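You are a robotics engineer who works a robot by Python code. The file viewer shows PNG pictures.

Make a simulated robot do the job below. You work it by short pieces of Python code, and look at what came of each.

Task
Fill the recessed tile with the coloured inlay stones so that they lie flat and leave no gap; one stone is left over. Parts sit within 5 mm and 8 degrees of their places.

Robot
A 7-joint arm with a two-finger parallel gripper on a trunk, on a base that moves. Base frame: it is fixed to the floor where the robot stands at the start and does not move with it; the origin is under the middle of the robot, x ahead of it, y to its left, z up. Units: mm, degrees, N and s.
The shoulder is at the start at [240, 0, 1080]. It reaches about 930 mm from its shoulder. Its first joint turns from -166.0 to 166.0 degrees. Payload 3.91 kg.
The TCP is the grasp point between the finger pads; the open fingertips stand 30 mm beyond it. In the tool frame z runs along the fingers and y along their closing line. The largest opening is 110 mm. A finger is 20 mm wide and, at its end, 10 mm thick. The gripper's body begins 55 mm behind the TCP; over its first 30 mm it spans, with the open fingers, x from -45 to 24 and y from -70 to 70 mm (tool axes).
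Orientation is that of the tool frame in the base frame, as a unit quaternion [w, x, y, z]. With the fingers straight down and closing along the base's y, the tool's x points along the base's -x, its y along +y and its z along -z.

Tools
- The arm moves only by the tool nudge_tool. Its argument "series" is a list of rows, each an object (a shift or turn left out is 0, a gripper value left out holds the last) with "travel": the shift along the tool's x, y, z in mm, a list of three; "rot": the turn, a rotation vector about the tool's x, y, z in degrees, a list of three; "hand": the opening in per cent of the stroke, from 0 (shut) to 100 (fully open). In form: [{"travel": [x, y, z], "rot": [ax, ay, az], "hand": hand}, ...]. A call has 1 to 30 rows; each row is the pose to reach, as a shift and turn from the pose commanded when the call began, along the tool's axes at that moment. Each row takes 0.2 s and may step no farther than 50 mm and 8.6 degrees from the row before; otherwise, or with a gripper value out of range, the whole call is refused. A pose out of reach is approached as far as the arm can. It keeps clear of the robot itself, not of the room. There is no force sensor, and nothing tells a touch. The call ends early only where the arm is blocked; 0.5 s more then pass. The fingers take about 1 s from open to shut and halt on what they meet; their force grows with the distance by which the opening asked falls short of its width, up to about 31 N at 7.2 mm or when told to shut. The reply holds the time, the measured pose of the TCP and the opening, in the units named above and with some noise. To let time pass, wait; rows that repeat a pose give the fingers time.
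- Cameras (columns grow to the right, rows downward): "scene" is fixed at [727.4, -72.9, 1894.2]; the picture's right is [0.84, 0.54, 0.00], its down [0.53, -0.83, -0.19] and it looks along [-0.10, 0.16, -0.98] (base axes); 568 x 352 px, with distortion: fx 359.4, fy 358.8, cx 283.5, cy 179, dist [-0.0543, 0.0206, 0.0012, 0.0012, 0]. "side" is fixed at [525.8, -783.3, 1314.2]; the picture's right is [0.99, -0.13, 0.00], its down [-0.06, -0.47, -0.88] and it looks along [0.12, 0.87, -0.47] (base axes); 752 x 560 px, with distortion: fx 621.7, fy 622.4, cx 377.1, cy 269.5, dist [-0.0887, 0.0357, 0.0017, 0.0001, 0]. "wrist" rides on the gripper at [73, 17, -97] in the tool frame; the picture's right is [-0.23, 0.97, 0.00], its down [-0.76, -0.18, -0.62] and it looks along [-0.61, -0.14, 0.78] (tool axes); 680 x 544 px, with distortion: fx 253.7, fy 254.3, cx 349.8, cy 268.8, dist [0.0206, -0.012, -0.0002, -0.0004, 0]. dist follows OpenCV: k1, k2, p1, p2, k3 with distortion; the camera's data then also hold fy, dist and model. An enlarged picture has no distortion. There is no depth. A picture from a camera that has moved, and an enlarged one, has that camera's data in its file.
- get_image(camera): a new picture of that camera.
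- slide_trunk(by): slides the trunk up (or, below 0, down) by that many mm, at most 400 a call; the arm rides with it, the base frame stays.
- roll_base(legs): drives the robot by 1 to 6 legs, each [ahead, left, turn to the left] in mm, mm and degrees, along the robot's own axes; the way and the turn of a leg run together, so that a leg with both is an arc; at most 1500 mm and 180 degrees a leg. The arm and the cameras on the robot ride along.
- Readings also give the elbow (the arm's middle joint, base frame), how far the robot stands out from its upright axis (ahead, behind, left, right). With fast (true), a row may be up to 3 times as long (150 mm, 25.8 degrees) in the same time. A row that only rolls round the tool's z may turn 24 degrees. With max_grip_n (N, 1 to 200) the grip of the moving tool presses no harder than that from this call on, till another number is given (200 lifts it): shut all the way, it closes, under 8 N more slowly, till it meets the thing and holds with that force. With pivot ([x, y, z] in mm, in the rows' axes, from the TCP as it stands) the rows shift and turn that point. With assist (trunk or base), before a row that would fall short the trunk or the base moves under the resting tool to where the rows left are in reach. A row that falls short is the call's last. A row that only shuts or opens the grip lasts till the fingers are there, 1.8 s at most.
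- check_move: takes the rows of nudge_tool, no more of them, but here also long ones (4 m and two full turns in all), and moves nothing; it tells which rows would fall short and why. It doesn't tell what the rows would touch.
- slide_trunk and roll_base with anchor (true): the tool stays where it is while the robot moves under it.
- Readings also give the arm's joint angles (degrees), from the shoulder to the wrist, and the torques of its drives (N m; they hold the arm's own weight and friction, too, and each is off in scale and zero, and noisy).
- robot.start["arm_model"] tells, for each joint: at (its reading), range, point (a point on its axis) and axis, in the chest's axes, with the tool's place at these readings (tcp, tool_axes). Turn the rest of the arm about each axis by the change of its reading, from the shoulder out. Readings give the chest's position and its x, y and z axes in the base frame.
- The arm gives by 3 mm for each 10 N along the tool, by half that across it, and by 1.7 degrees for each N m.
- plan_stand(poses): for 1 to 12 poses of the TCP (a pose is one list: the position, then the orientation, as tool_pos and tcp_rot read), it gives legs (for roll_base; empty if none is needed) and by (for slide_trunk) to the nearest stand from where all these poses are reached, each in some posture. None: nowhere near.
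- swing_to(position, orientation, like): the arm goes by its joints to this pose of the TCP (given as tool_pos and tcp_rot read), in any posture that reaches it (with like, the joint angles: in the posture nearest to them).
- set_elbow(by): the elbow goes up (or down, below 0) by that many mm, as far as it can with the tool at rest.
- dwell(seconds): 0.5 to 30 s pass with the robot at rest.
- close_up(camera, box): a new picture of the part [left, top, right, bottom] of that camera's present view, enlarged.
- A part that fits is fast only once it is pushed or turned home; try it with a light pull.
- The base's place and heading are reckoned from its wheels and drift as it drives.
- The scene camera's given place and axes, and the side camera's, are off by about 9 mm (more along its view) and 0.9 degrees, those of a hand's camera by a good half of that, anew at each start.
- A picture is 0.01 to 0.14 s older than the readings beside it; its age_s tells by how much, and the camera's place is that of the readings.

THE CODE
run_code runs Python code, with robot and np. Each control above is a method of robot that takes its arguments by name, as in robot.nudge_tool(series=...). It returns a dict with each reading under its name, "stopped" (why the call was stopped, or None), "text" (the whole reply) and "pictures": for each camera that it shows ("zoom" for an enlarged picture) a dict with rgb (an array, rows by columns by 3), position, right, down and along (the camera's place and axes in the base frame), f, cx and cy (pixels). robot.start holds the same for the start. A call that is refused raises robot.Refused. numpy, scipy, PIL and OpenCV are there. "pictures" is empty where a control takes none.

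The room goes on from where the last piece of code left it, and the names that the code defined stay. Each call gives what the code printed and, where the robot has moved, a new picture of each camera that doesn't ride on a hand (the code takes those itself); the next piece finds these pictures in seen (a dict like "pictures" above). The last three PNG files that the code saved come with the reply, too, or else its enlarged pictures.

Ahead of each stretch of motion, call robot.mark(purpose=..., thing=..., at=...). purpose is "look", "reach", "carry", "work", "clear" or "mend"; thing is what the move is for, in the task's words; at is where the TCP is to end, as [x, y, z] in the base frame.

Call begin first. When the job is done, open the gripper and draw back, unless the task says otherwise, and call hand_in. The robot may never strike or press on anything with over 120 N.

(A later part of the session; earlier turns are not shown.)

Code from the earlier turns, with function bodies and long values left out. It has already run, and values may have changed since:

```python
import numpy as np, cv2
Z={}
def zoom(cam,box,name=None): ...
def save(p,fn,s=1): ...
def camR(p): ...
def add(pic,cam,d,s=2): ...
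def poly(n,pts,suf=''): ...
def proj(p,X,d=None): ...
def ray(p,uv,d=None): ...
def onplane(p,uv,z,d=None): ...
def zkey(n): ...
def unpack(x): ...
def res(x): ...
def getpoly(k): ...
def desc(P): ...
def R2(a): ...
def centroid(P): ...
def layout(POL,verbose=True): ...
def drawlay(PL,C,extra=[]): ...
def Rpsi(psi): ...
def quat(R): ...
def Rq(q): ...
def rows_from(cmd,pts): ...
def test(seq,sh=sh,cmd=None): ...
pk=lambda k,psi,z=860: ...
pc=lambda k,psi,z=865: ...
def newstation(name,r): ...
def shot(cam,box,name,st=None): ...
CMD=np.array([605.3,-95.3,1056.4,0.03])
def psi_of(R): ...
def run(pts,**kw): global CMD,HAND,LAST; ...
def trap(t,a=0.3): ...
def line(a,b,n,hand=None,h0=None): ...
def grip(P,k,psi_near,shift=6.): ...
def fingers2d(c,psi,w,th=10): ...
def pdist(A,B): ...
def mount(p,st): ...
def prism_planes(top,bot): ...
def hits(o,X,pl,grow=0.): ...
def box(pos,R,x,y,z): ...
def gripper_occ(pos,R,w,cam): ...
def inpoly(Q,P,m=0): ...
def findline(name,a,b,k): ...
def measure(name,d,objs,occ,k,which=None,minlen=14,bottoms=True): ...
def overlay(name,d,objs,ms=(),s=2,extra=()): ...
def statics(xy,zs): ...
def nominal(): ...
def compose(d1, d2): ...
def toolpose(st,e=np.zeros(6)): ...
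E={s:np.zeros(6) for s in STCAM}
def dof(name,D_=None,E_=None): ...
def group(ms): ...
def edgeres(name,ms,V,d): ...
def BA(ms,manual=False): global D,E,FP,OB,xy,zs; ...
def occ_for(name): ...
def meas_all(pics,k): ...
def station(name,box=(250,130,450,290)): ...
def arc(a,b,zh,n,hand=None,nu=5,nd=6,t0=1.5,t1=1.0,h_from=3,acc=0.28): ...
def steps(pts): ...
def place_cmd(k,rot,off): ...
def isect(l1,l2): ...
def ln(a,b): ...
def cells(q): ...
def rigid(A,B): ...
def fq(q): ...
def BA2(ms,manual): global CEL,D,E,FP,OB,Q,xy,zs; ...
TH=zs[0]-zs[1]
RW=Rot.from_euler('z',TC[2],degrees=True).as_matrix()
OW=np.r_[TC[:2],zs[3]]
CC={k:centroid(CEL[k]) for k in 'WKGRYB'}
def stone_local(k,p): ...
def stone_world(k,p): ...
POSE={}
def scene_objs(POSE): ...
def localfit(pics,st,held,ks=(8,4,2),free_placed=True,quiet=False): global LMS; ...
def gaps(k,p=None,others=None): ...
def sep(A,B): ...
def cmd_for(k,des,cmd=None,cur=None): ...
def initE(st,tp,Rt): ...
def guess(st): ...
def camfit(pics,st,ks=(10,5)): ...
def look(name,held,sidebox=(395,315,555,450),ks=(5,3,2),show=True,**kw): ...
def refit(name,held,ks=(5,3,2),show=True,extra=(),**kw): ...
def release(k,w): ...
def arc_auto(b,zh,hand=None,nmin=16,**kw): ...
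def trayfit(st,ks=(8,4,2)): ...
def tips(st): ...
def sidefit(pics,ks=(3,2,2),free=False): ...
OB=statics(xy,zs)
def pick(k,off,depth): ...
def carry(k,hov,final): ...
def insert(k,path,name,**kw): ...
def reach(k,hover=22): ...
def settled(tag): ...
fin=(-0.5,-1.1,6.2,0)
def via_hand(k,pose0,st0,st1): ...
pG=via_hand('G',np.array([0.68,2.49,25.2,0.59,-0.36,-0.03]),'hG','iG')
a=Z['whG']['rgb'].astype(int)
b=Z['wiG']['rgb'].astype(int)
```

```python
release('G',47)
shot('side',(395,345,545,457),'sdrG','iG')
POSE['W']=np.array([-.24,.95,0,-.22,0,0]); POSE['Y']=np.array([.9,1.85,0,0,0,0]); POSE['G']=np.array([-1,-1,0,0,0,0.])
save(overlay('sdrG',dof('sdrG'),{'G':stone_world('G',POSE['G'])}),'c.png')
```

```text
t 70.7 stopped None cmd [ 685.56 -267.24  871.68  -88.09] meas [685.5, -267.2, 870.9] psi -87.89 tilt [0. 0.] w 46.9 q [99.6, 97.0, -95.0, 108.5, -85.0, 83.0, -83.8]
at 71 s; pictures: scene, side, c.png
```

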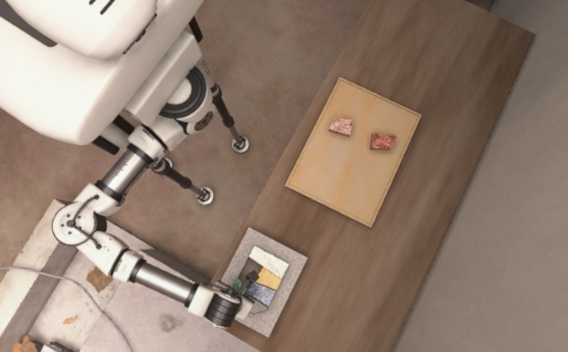

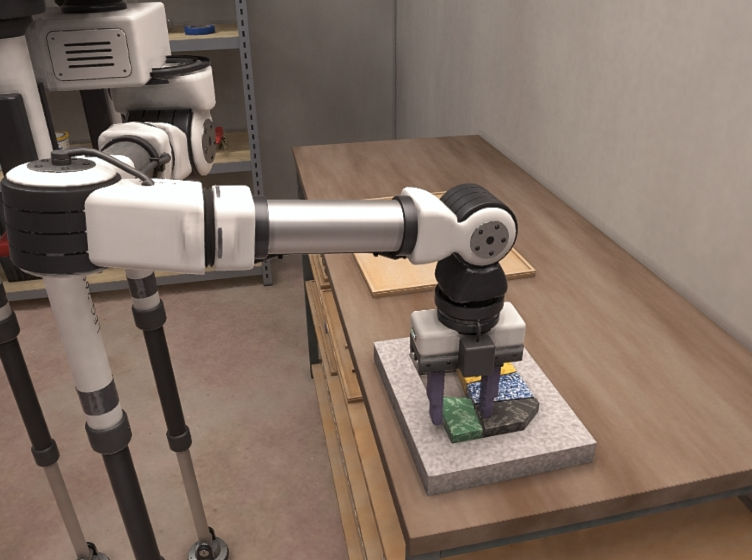

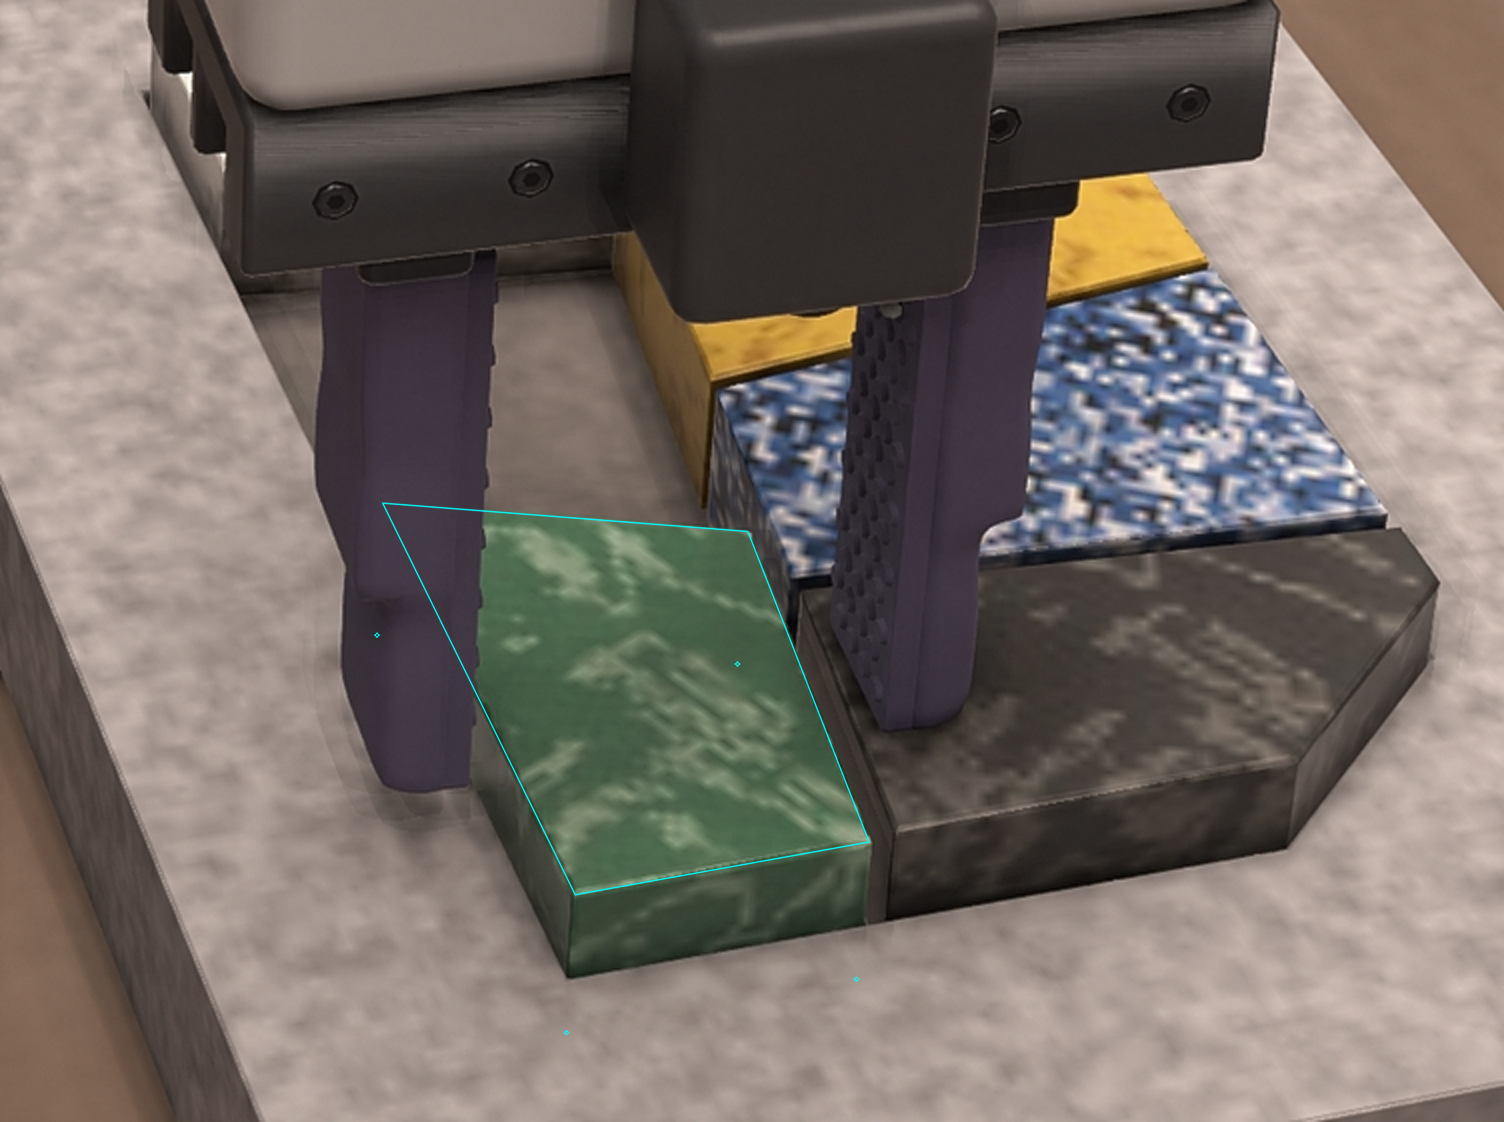

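```python
off=reach('R')
settled('G')
print('R room',gaps('R',np.array([0.3,0,0,0,0,0])))
```

```text
21 (np.float64(44.10940694597544), np.float64(8.08965331169874))
t 75.2 stopped None cmd [815.03 355.37 883.09  28.64] meas [816.3, 354.3, 883.2] psi 28.49 tilt [0.05 0.25] w 63.8 q [15.8, 95.7, -93.7, 94.0, -84.6, 85.7, -130.7]
station aR tool [817.28 355.18 883.6 ] psi 28.64 tilt [0.02 0.32] minus cmd [ 2.26 -0.19  0.51] -0.00
n 11 med 0.28 tool-cmd [ 0.43 -0.51  0.73] psi-cmd -0.04
n 53 med 0.31 E [0. 0. 0. 0. 0. 0.]
W [-0.25  0.91  0.   -0.31  0.01  0.  ] sd [0.09 0.13 0.05 0.16 0.05 0.05]
Y [ 0.87  1.83  0.    0.14  0.   -0.  ] sd [0.11 0.15 0.05 0.2  0.05 0.05]
K [ 1.22 -0.44 -0.   -0.06 -0.    0.02] sd [0.13 0.12 0.05 0.19 0.05 0.05]
B [ 0.71  1.06  0.   -0.01  0.01  0.  ] sd [0.12 0.12 0.05 0.18 0.05 0.05]
G [-0.75 -1.07 -0.    0.16  0.01 -0.01] sd [0.07 0.13 0.05 0.14 0.05 0.05]
W {'top': 0.19, 'right': 1.56, 'left': 1.1, 'Y': -0.02}
Y {'right': 0.52, 'W': -0.03, 'B': 2.06}
K {'right': 0.19, 'cut': 0.26, 'bottom': 0.97, 'B': 2.84, 'G': 3.19}
B {'right': 0.71, 'Y': 2.05, 'K': 2.84, 'G': 2.66}
G {'bottom': 0.31, 'left': 0.57, 'K': 3.19, 'B': 2.66}
R room {'left': 1.72, 'W': 2.28, 'Y': 1.71, 'B': 1.69, 'G': 2.74}
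at 75 s; pictures: scene, side, a.png, b.png, c.png
```

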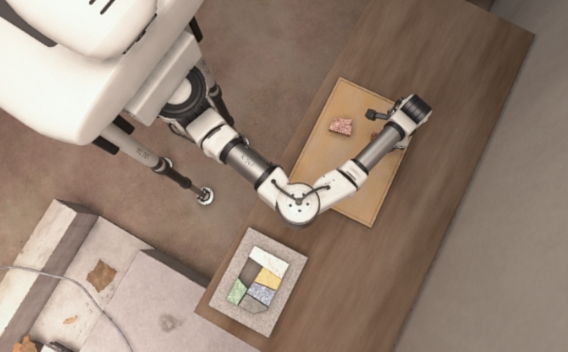

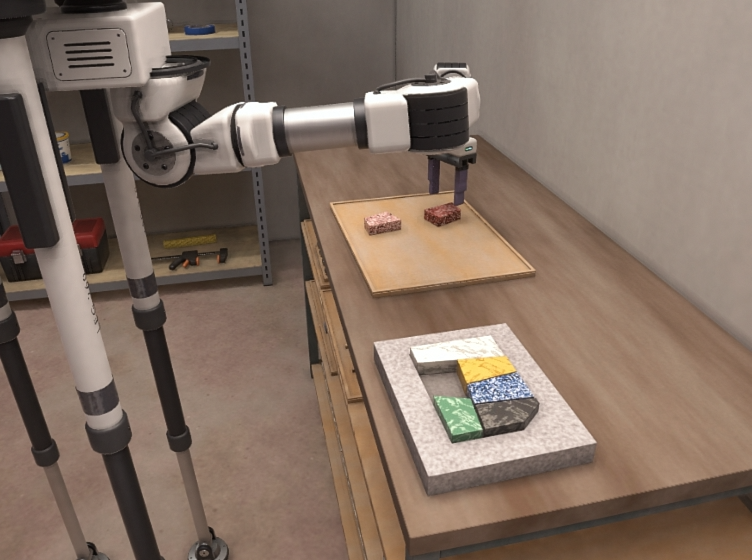

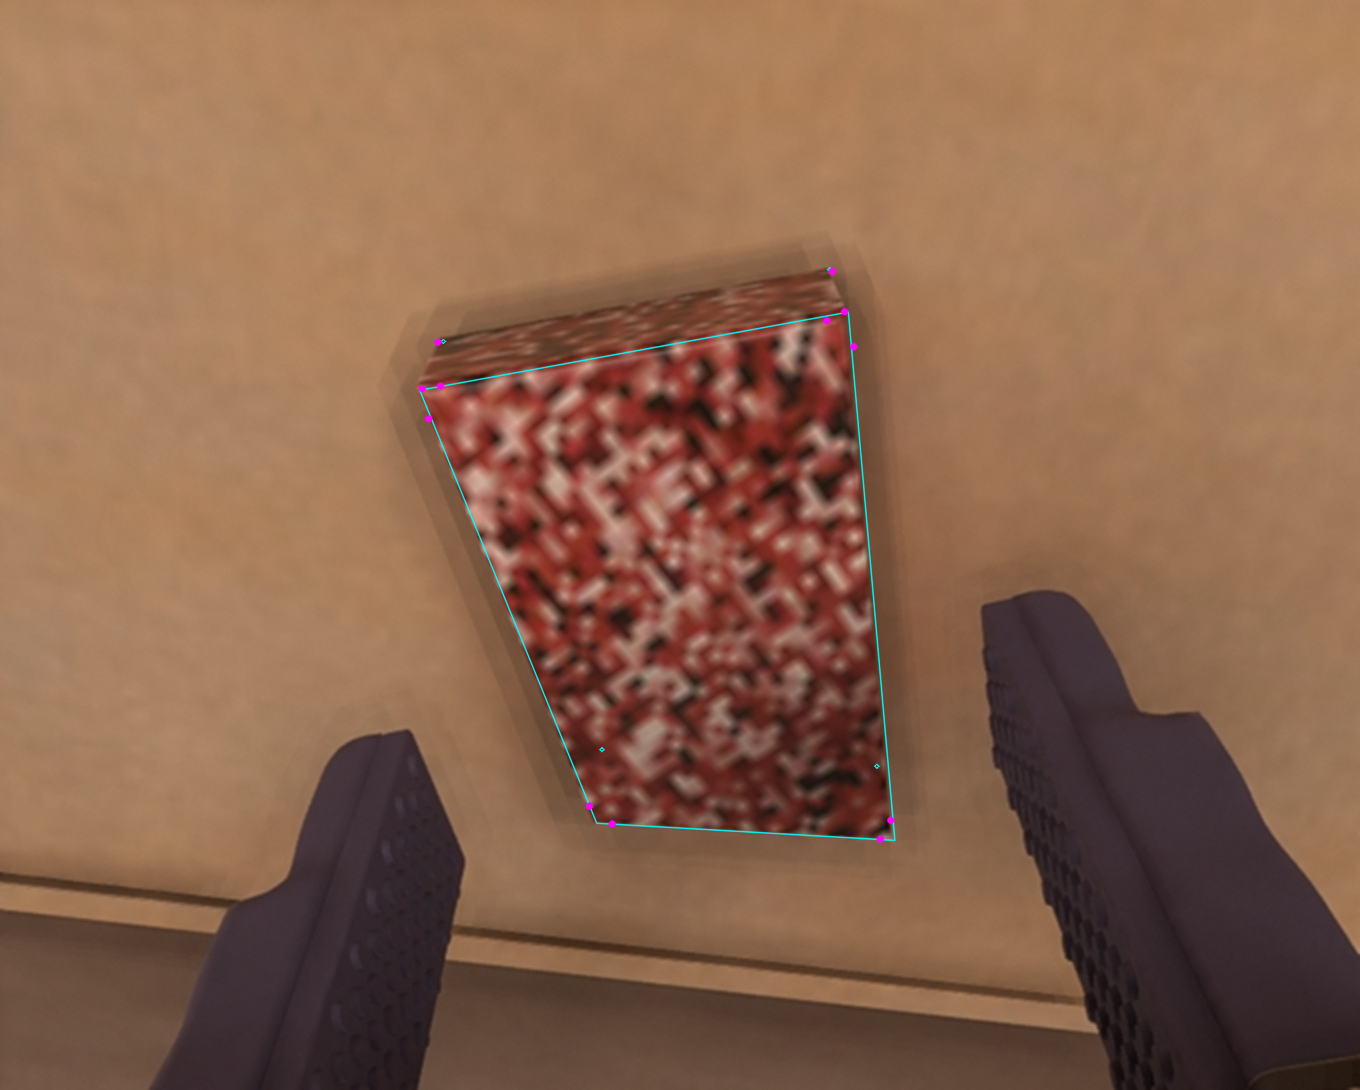

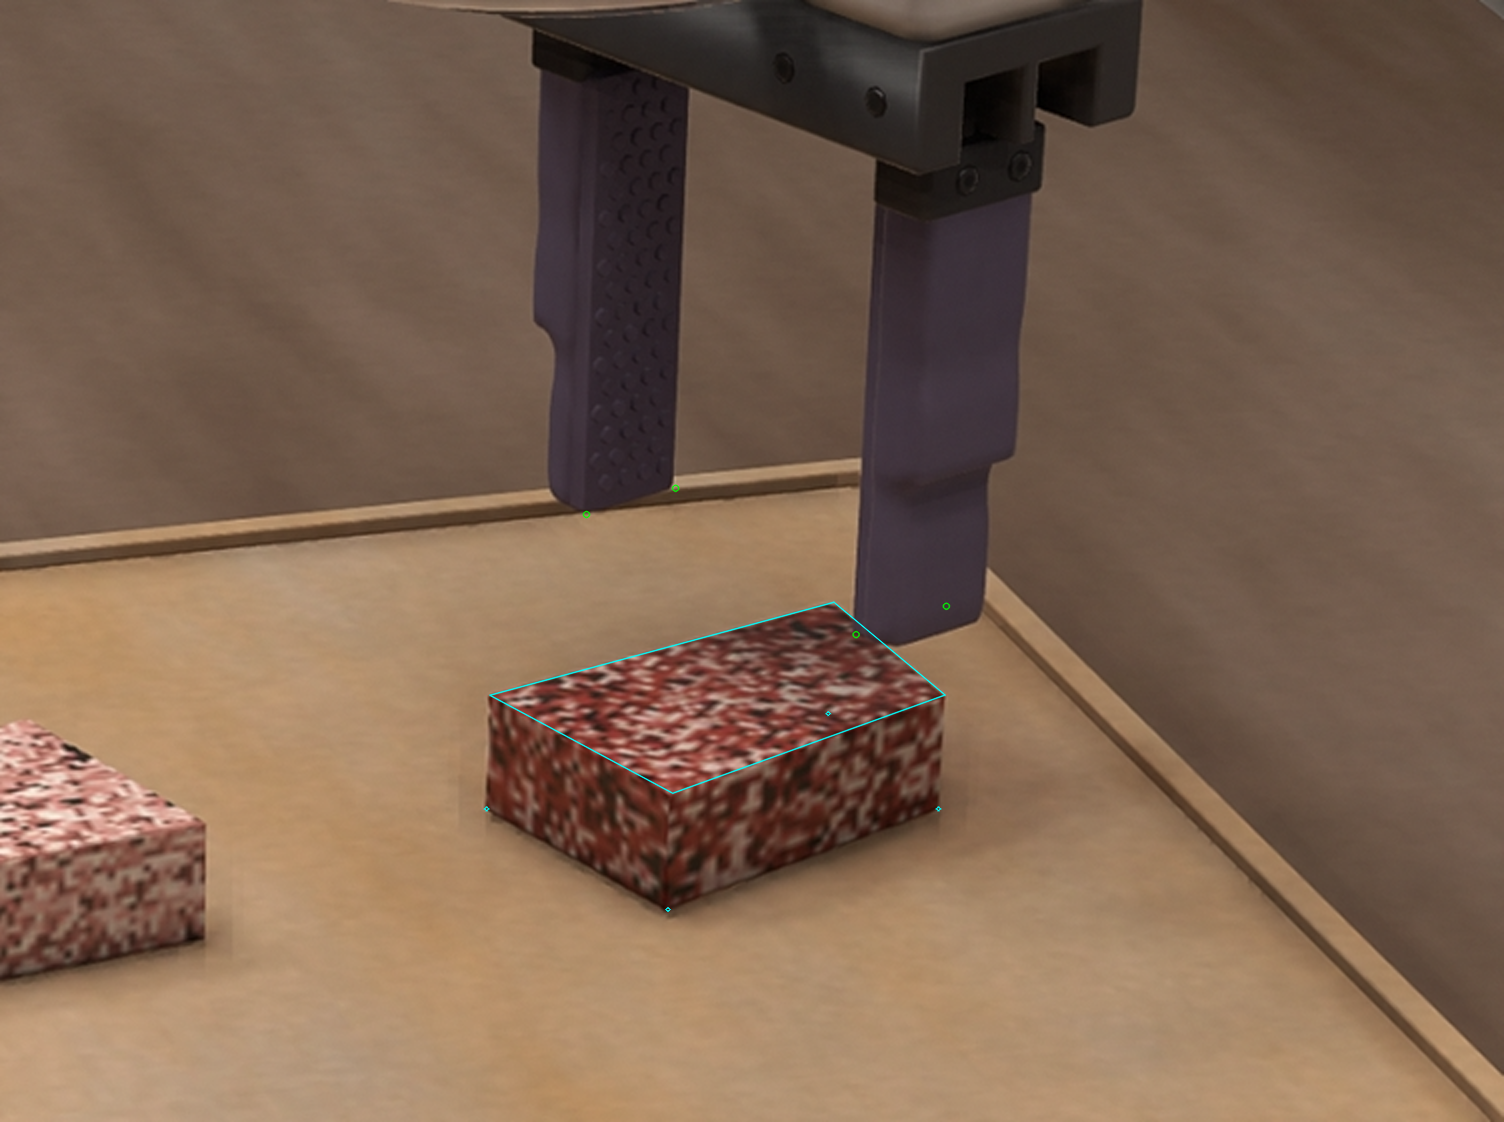

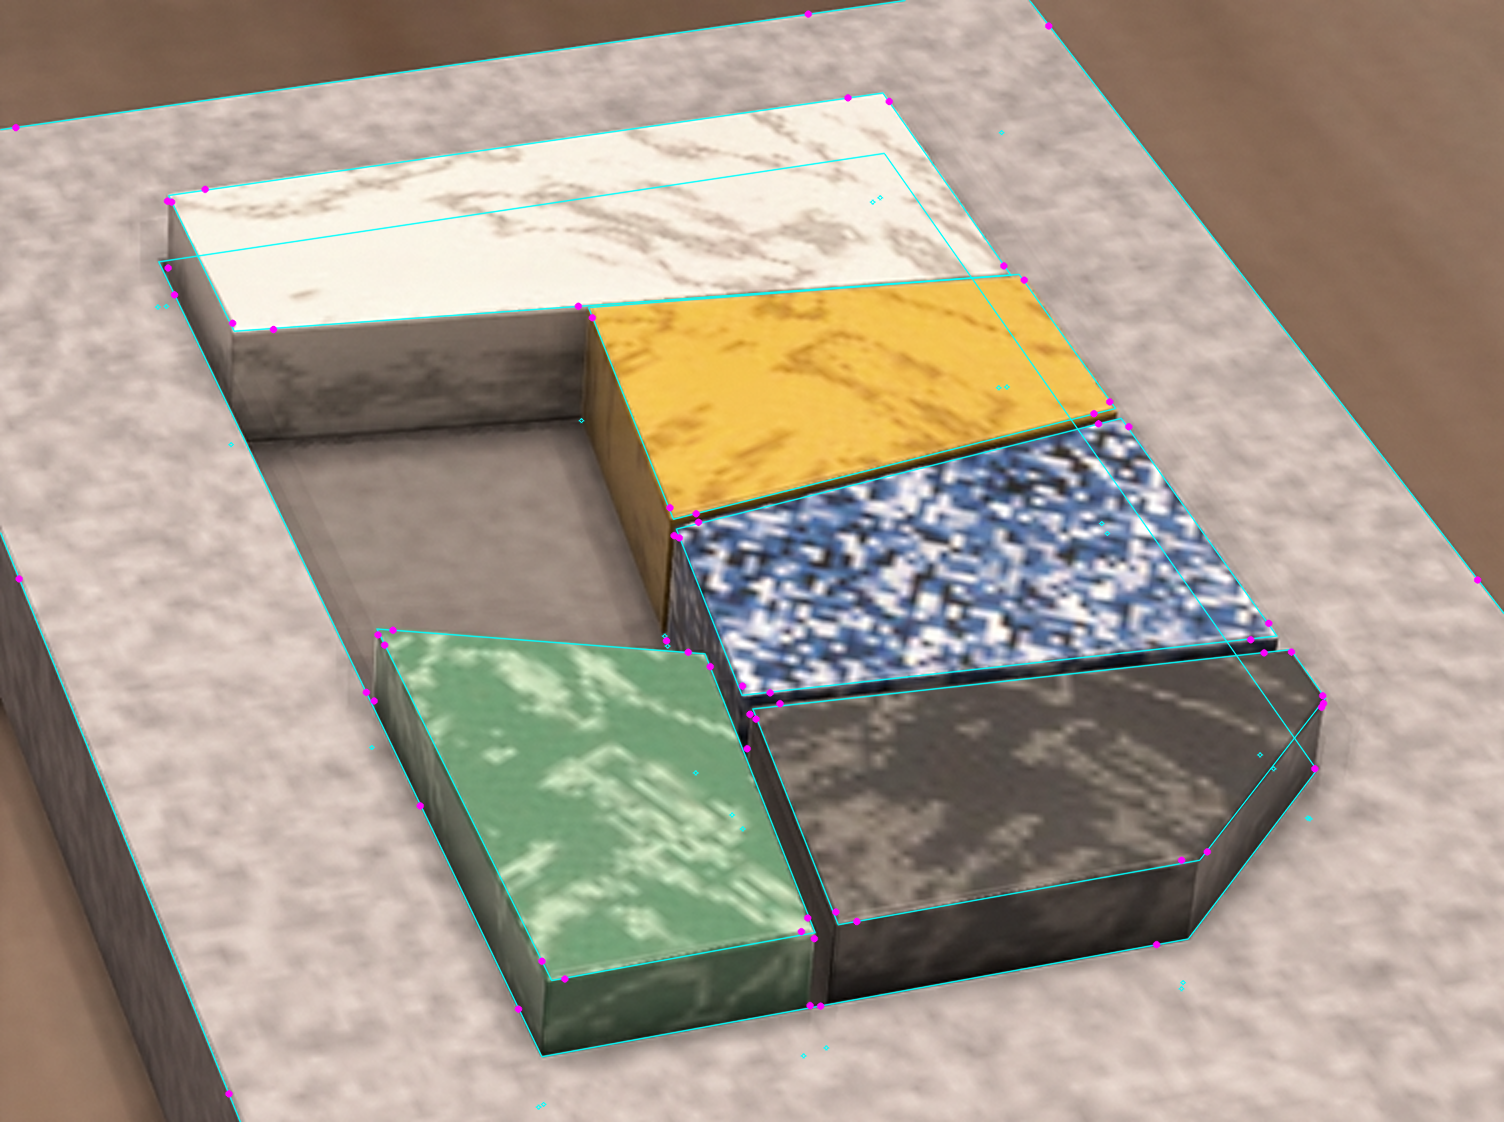

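```python
SET={k:v.copy() for k,v in POSE.items()}
pick('R',[0.3,-0.5,1.0],5.5)
carry('R',np.array([-0.4,-0.5,24.3,0.]),6.3)
look('hR','R',sidebox=(390,320,540,432),ks=(8,4,2))
```

```text
t 77.7 stopped None cmd [814.73 355.87 854.59  28.64] meas [814.8, 355.9, 854.3] psi 28.49 tilt [0.05 0.25] w 45.3 q [15.6, 93.6, -95.9, 94.1, -86.8, 83.5, -130.4]
expected width 45.7
station gR tool [814.97 356.15 854.44] psi 28.59 tilt [-0.    0.21] minus cmd [ 0.24  0.28 -0.16] -0.05
21 (np.float64(39.65709042733545), np.float64(8.048508434912677))
t 82.2 stopped None cmd [ 683.43 -200.94  890.38  -87.5 ] meas [682.6, -200.7, 890.8] psi -87.57 tilt [-0.33  0.16] w 45.3 q [98.4, 98.8, -93.0, 117.7, -83.4, 83.5, -73.8]
station hR tool [ 682.46 -201.98  892.5 ] psi -87.63 tilt [-0.26  0.1 ] minus cmd [-0.97 -1.05  2.12] -0.14
n 76 med 0.3 E [ 0.86 -1.05  0.28  0.07  0.04 -0.07]
W [-0.23  1.01  0.01 -0.37  0.01 -0.  ] sd [0.12 0.12 0.05 0.14 0.05 0.05]
Y [ 1.01  1.78 -0.01 -0.09  0.   -0.01] sd [0.12 0.21 0.05 0.31 0.05 0.05]
K [ 1.34 -0.32 -0.01  0.1  -0.01  0.03] sd [0.13 0.13 0.05 0.23 0.05 0.06]
B [ 0.84  1.07 -0.01  0.06  0.01  0.01] sd [0.11 0.12 0.05 0.18 0.05 0.05]
G [-0.81 -0.67  0.    0.16 -0.01  0.01] sd [0.06 0.15 0.05 0.13 0.05 0.05]
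R [-0.39 -0.76 25.53 -0.21  1.02  0.72] sd [0.1  0.13 0.11 0.16 0.15 0.25]
tool-cmd [ 0.1  -0.47  1.14] psi-cmd -0.06 tip z over floor 39.77
W {'top': 0.03, 'right': 1.52, 'left': 1.11, 'Y': 0.19, 'R': 3.32}
Y {'right': 0.39, 'W': 0.18, 'B': 2.0, 'R': 2.42}
K {'right': 0.1, 'cut': 0.32, 'bottom': 1.04, 'B': 2.72, 'G': 3.46}
B {'right': 0.56, 'Y': 1.99, 'K': 2.73, 'G': 2.91, 'R': 2.46}
G {'bottom': 0.7, 'left': 0.51, 'K': 3.47, 'B': 2.91, 'R': 1.33}
R {'left': 0.69, 'W': 3.0, 'Y': 2.7, 'B': 2.75, 'G': 1.57}
at 82 s; pictures: scene, side, a.png, b.png
```

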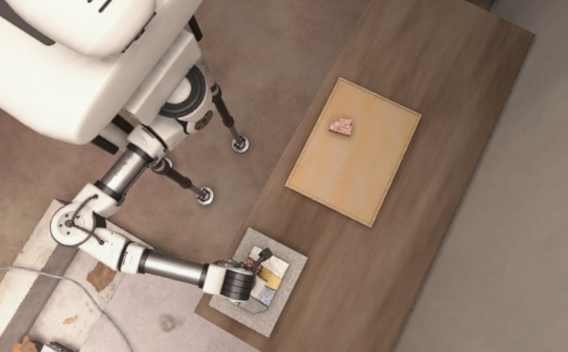

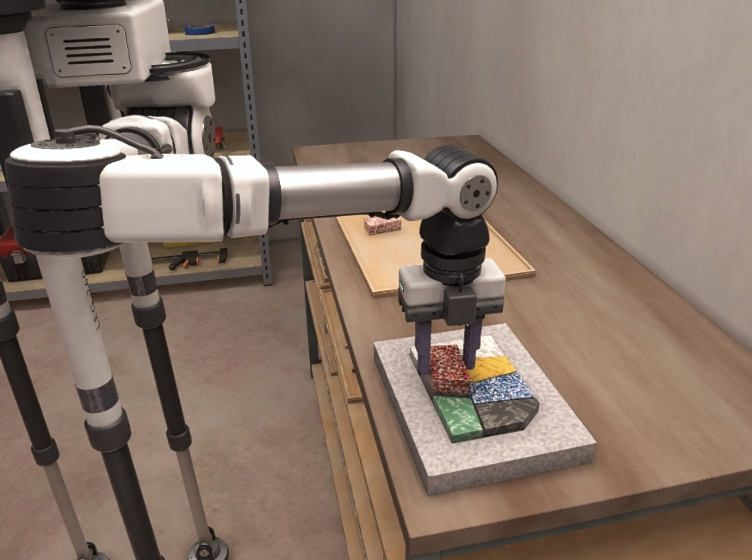

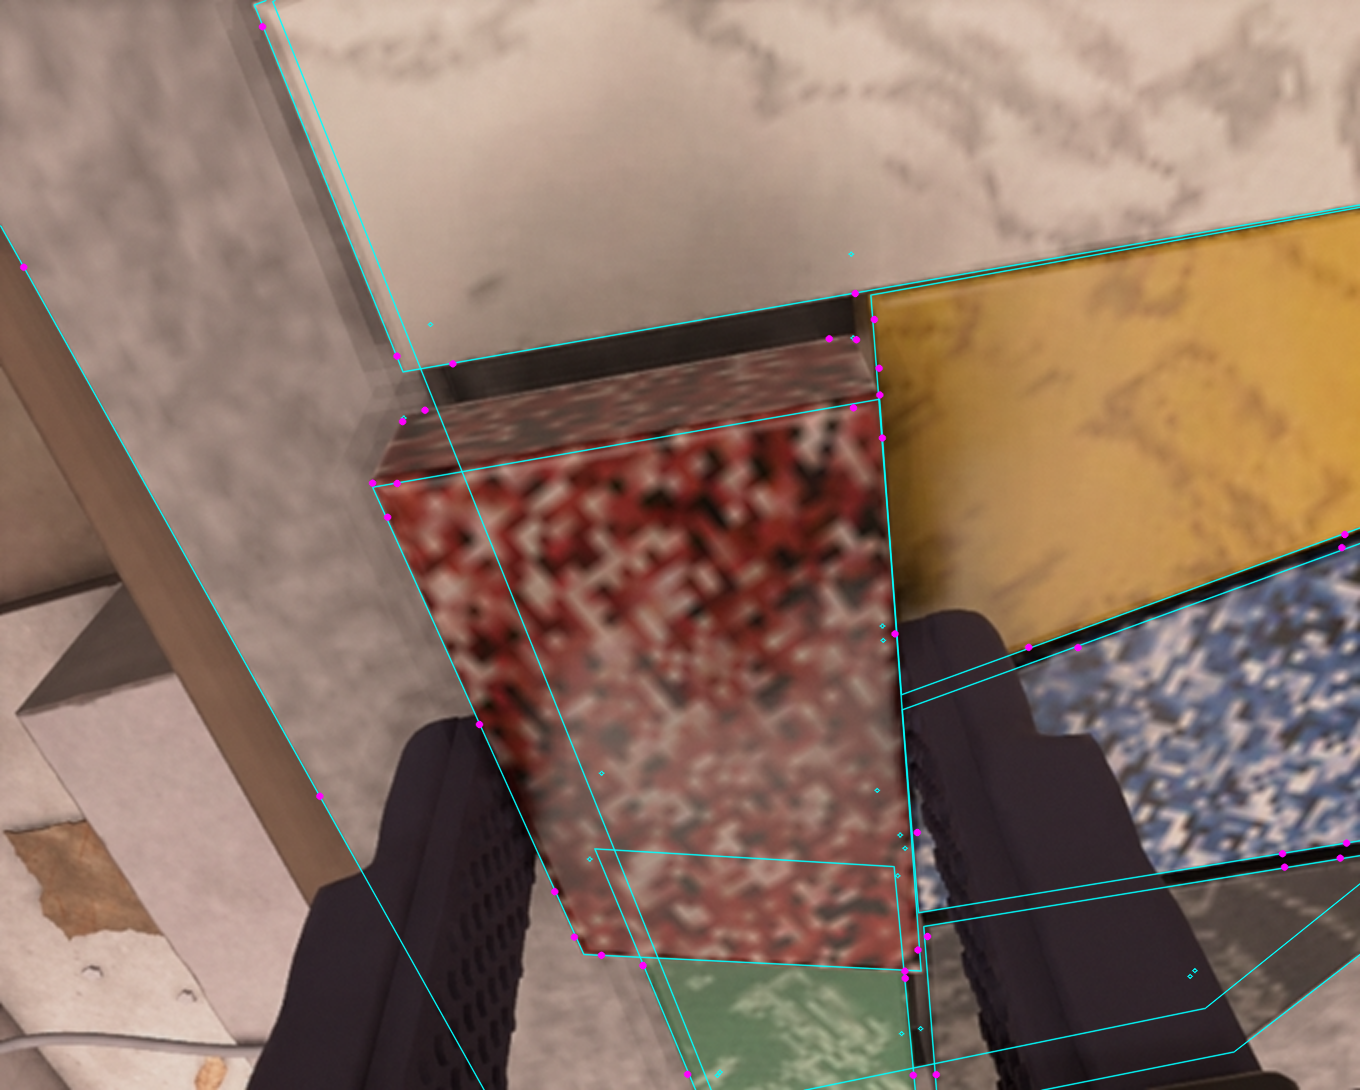

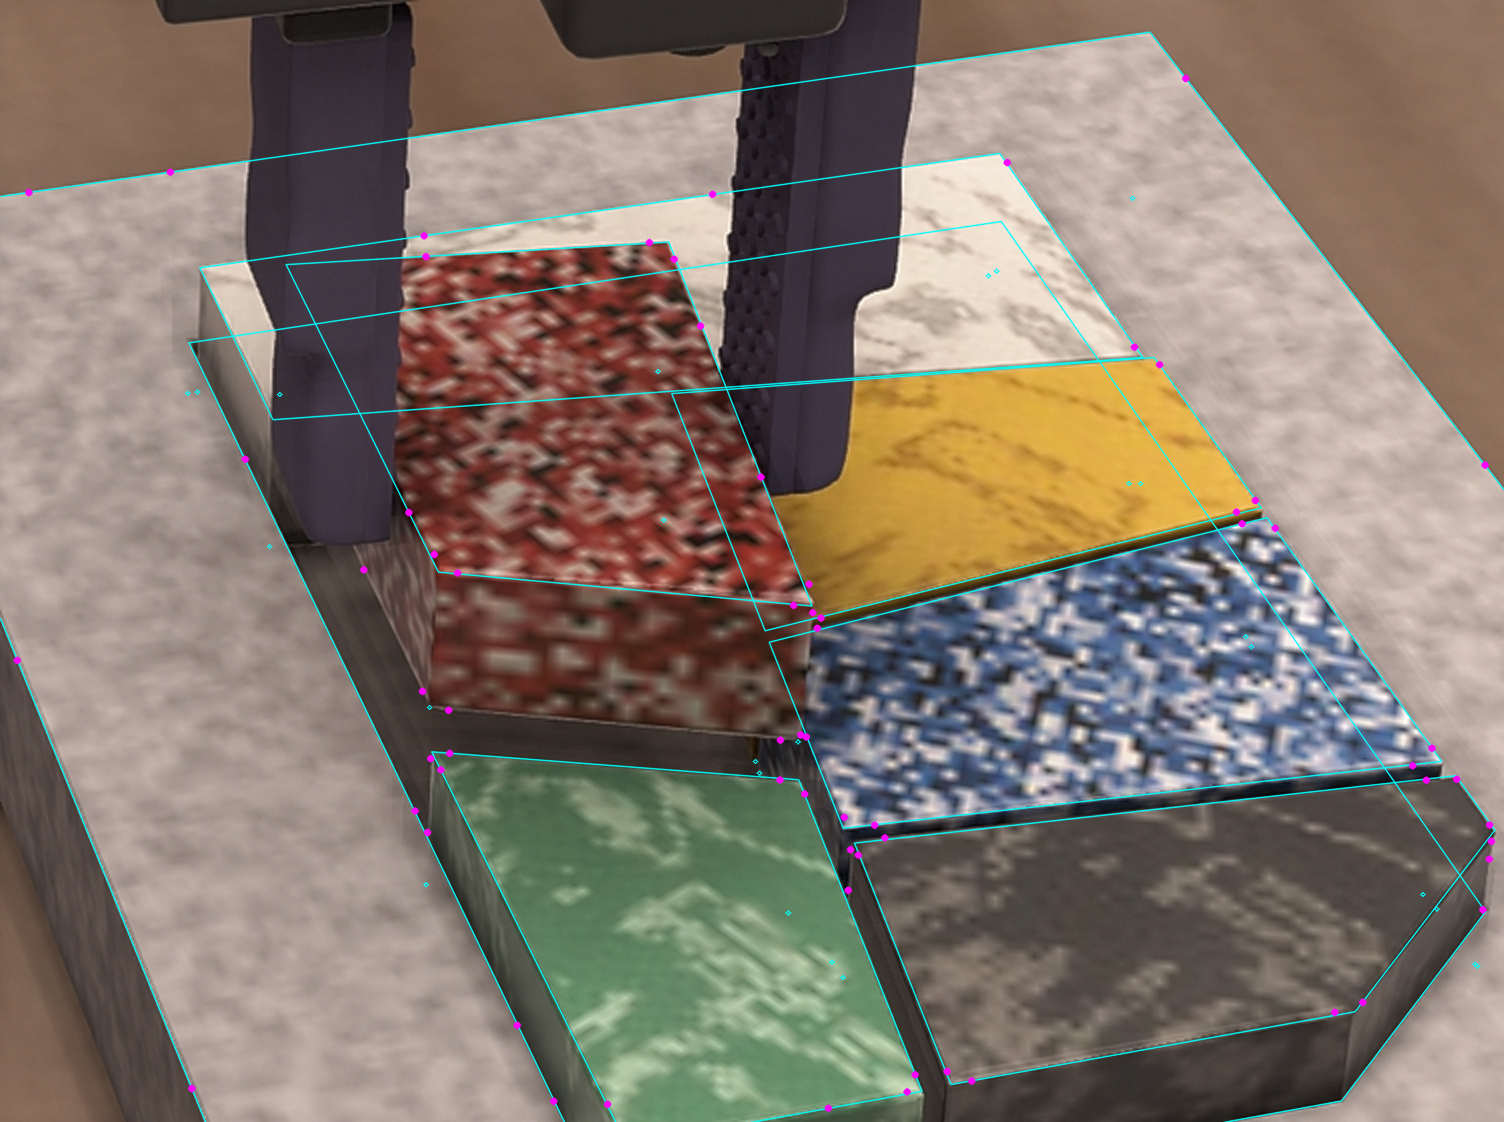

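```python
pR0=POSE['R'].copy()
fin=(0.7,-0.1,6.8,0)
print(gaps('R',np.r_[fin,pR0[4:]]))
insert('R',[(0.1,-0.3,24,0),(0.3,-0.1,21,0),(0.5,-0.1,16.5,0),(0.7,-0.1,12,0),(0.7,-0.1,8.8,0),(0.7,-0.1,7.3,0),fin],'iR',sidebox=(390,325,540,437),ks=(3,2))
pR=via_hand('R',pR0,'hR','iR'); print('by hand',pR,gaps('R',pR))
a=Z['whR']['rgb'].astype(int); b=Z['wiR']['rgb'].astype(int)
save(np.uint8(np.dstack([a[...,1],b[...,1],b[...,1]]))[160:520,150:510],'c.png',2)
```

```text
{'left': 1.87, 'W': 2.12, 'Y': 1.75, 'B': 1.69, 'G': 2.69}
t 83.7 stopped None cmd [ 684.46 -200.17  871.65  -87.29] meas [683.8, -200.8, 872.0] psi -87.57 tilt [-0.33  0.16] w 45.3 q [98.0, 97.5, -95.2, 117.7, -85.5, 82.1, -73.4]
station iR tool [ 684.86 -201.34  872.03] psi -87.49 tilt [-0.25  0.14] minus cmd [ 0.41 -1.16  0.38] -0.20
n 70 med 0.32 E [-0.84 -0.17 -0.69 -0.01  0.06  0.1 ]
W [-0.25  1.25  0.01 -0.43  0.   -0.  ] sd [0.11 0.17 0.05 0.13 0.05 0.05]
Y [ 0.83  1.84 -0.    0.23  0.01 -0.01] sd [0.13 0.16 0.05 0.3  0.05 0.05]
K [ 1.3  -0.35 -0.   -0.01 -0.    0.02] sd [0.12 0.11 0.05 0.18 0.05 0.06]
B [ 0.98  1.18 -0.02  0.19  0.    0.02] sd [0.11 0.13 0.05 0.2  0.05 0.05]
G [-0.79 -0.96  0.01  0.19  0.01  0.  ] sd [0.07 0.15 0.05 0.13 0.05 0.05]
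R [ 0.76 -0.2   6.62 -0.02  0.84  0.74] sd [0.11 0.13 0.11 0.17 0.12 0.22]
tool-cmd [-0.18 -0.5   0.84] psi-cmd -0.24 tip z over floor 20.73
W {'top': -0.28, 'right': 1.51, 'left': 1.08, 'Y': 0.15, 'R': 2.79}
Y {'right': 0.53, 'W': 0.15, 'B': 2.05, 'R': 1.16}
K {'right': 0.13, 'cut': 0.32, 'bottom': 1.06, 'B': 2.78, 'G': 3.31}
B {'right': 0.37, 'Y': 2.04, 'K': 2.78, 'G': 3.05, 'R': 1.43}
G {'bottom': 0.41, 'left': 0.5, 'K': 3.32, 'B': 3.06, 'R': 2.61}
R {'left': 1.91, 'W': 2.53, 'Y': 1.44, 'B': 1.73, 'G': 2.8}
by hand [ 0.48 -0.13  6.49 -0.18  1.02  0.72] {'left': 1.57, 'W': 2.49, 'Y': 1.64, 'B': 2.06, 'G': 2.75}
at 84 s; pictures: scene, side, a.png, b.png, c.png
```

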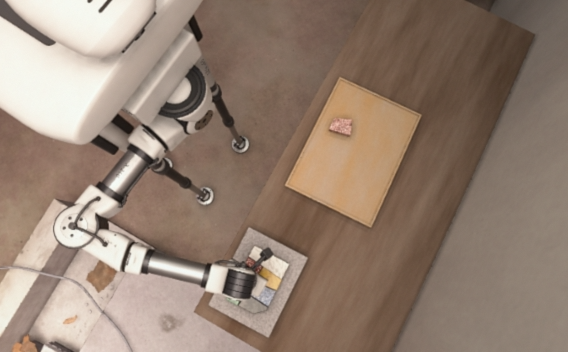

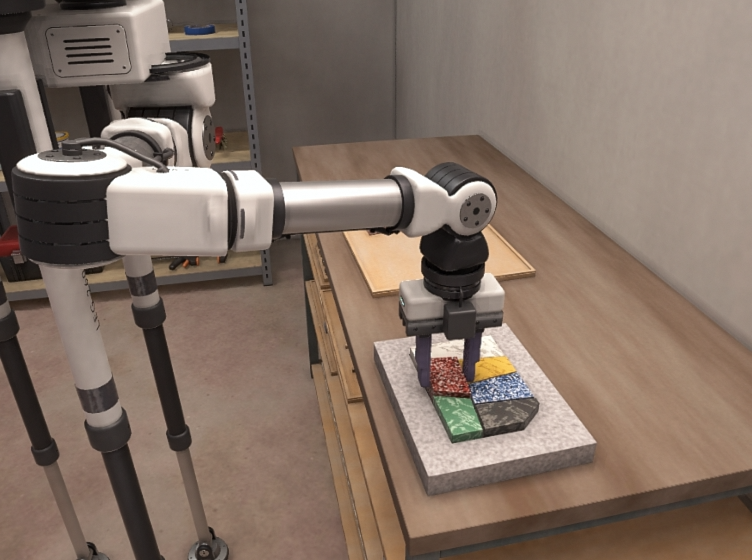

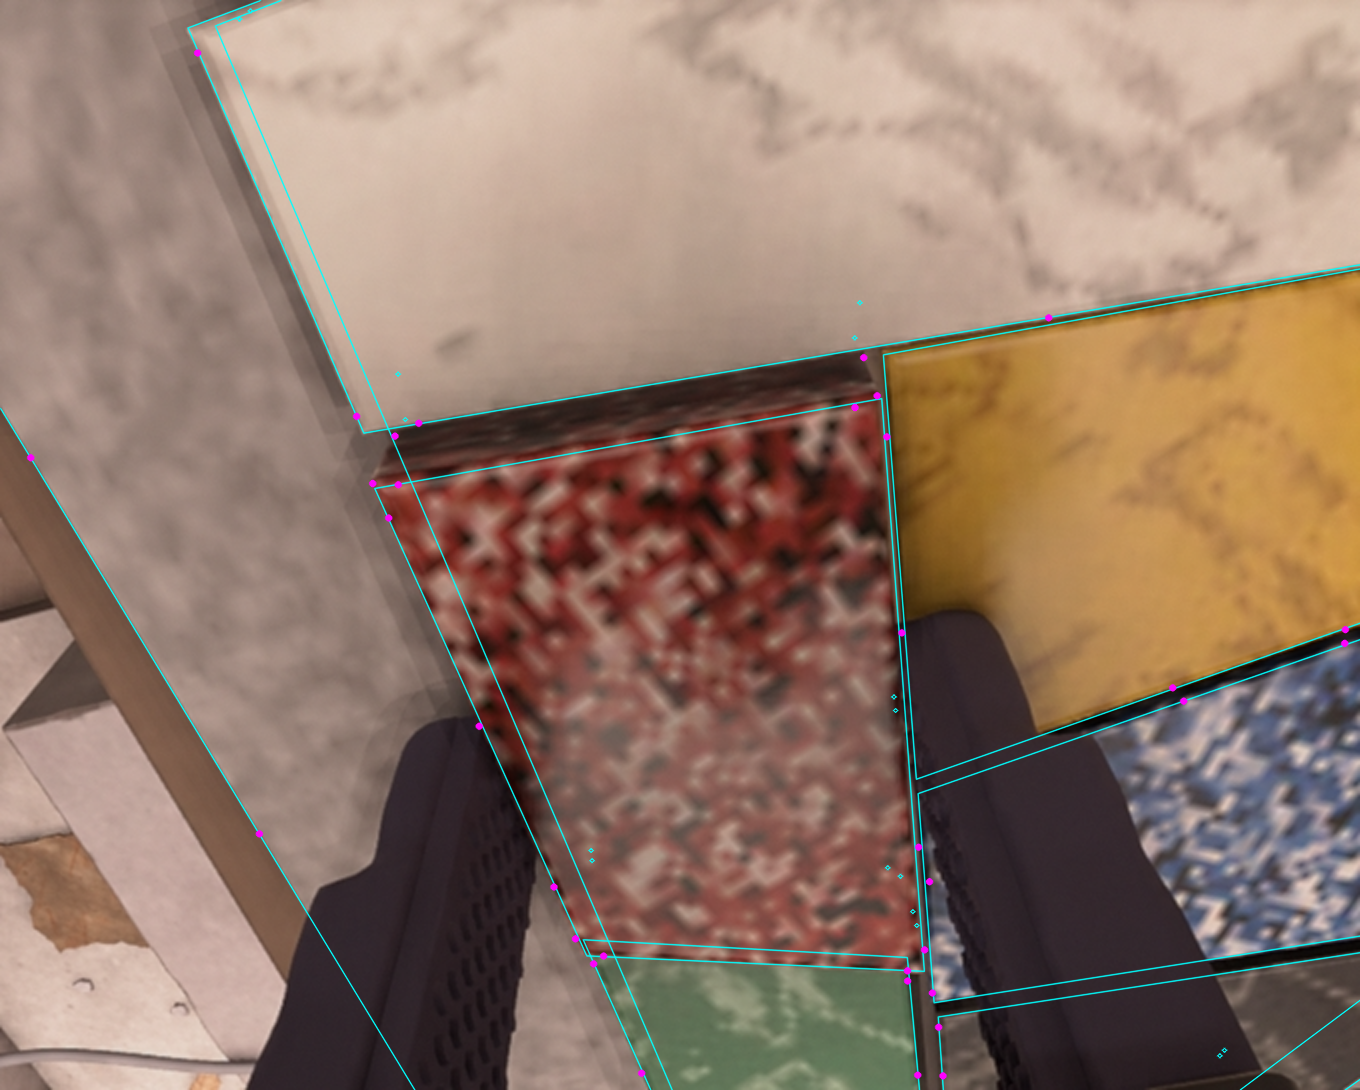

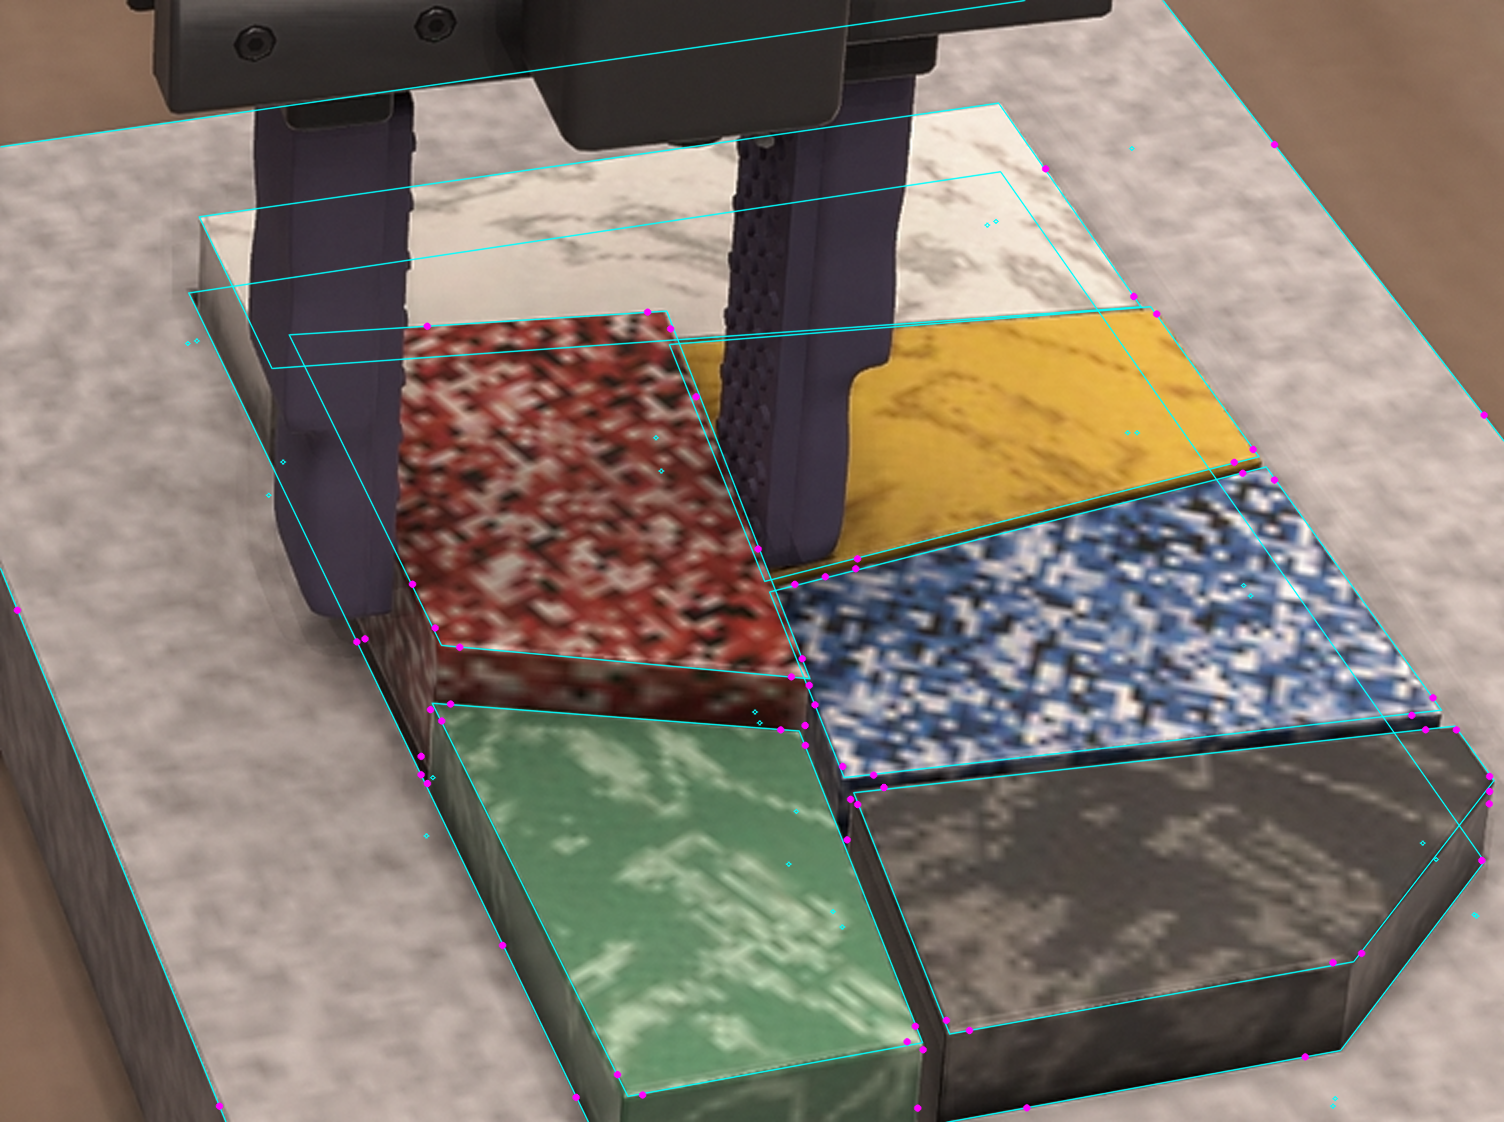

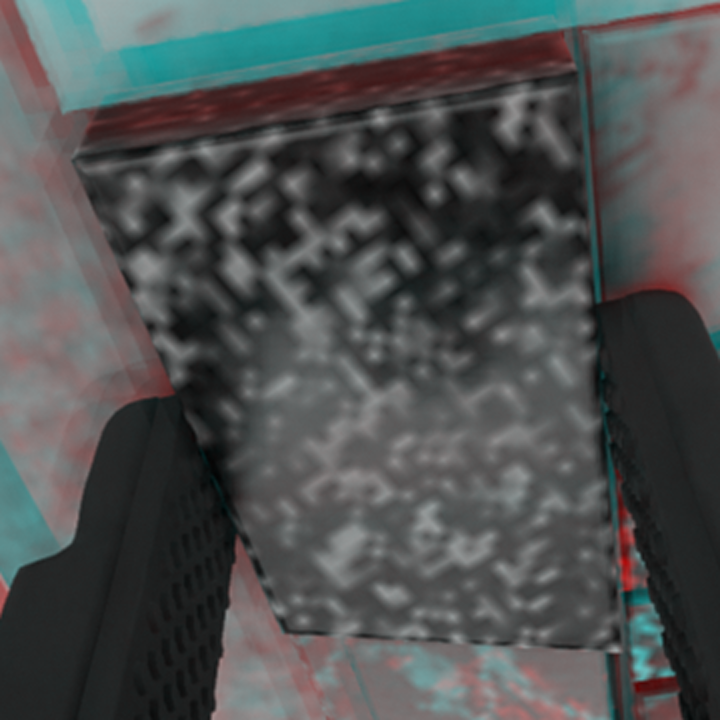

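```python
release('R',55)
end=np.array([620,-170,1020,CMD[3]])
robot.mark(purpose='clear',thing='recessed tile',at=[620.,-170.,1020.])
a=CMD.copy(); pts=[]; n=9
for i in range(1,n+1):
    p=a+(end-a)*trap((i-2)/(n-2),0.4); p[2]=a[2]+(end[2]-a[2])*trap(i/n,0.35)
    pts.append([*p,min(110,55+max(0,i-2)*14)])
print(steps(pts)); run(pts)
POSE.update({k:v.copy() for k,v in SET.items()}); POSE['R']=np.array([0.5,-0.1,0,0,0,0.])
station('end',(250,150,520,366)); shot('wrist',[150,100,640,400],'wend2','end')
shot('side',(400,325,550,450),'sdend','end'); shot('scene',(222,243,294,318),'scend','end')
guess('end'); camfit(['wend','wend2'],'end',ks=(5,3))
localfit(['wend','sdend','scend'],'end',None,ks=(3,2),free_placed=False)
for k in POSE: print(k,gaps(k))
save(Z['sdend'],'a.png',2); save(Z['scend'],'b.png',2); save(Z['wend'],'c.png',2)
```

```text
t 84.5 stopped None cmd [ 684.46 -200.17  871.65  -87.29] meas [683.8, -200.8, 872.1] psi -87.57 tilt [-0.33  0.16] w 55.0 q [98.0, 97.5, -95.2, 117.7, -85.5, 82.1, -73.4]
(np.float64(30.42380278969498), np.float64(0.0))
t 86.8 stopped None cmd [ 620.   -170.   1020.    -87.29] meas [619.6, -169.8, 1020.7] psi -87.57 tilt [0. 0.] w 109.9 q [109.3, 107.1, -74.0, 125.7, -66.9, 92.4, -73.1]
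station end tool [ 619.94 -171.54 1020.29] psi -87.39 tilt [ 0.02 -0.02] minus cmd [-0.06 -1.54  0.29] -0.10
n 77 med 0.26 E [-0.16  0.08 -0.88  0.07  0.02  0.08]
W [-0.2   0.85  0.05 -0.14  0.12  0.13] sd [0.13 0.23 0.19 0.21 0.27 0.16]
Y [ 1.09  1.72  0.01  0.02 -0.06 -0.23] sd [0.17 0.2  0.29 0.25 0.7  0.28]
K [ 1.43 -0.03 -0.26  0.23  0.39  0.43] sd [0.14 0.23 0.23 0.18 0.3  0.19]
B [0.85 1.05 0.02 0.22 0.47 0.27] sd [0.17 0.16 0.16 0.2  0.24 0.22]
G [-0.83 -1.02  0.02  0.23  0.21  0.04] sd [0.1  0.19 0.18 0.14 0.18 0.3 ]
R [ 0.62 -0.17  0.09  0.13  0.39  0.22] sd [0.11 0.21 0.18 0.18 0.15 0.25]
W {'top': 0.38, 'right': 1.62, 'left': 1.14, 'Y': 0.28, 'R': 2.32}
Y {'right': 0.25, 'W': 0.25, 'B': 1.88, 'R': 1.72}
K {'right': 0.16, 'cut': 0.68, 'bottom': 1.39, 'B': 2.28, 'G': 3.36}
B {'right': 0.58, 'Y': 1.73, 'K': 2.56, 'G': 2.87, 'R': 1.3}
G {'bottom': 0.41, 'left': 0.43, 'K': 3.54, 'B': 3.0, 'R': 2.67}
R {'left': 1.89, 'W': 2.16, 'Y': 1.73, 'B': 1.5, 'G': 2.84}
at 87 s; pictures: scene, side, a.png, b.png, c.png
```

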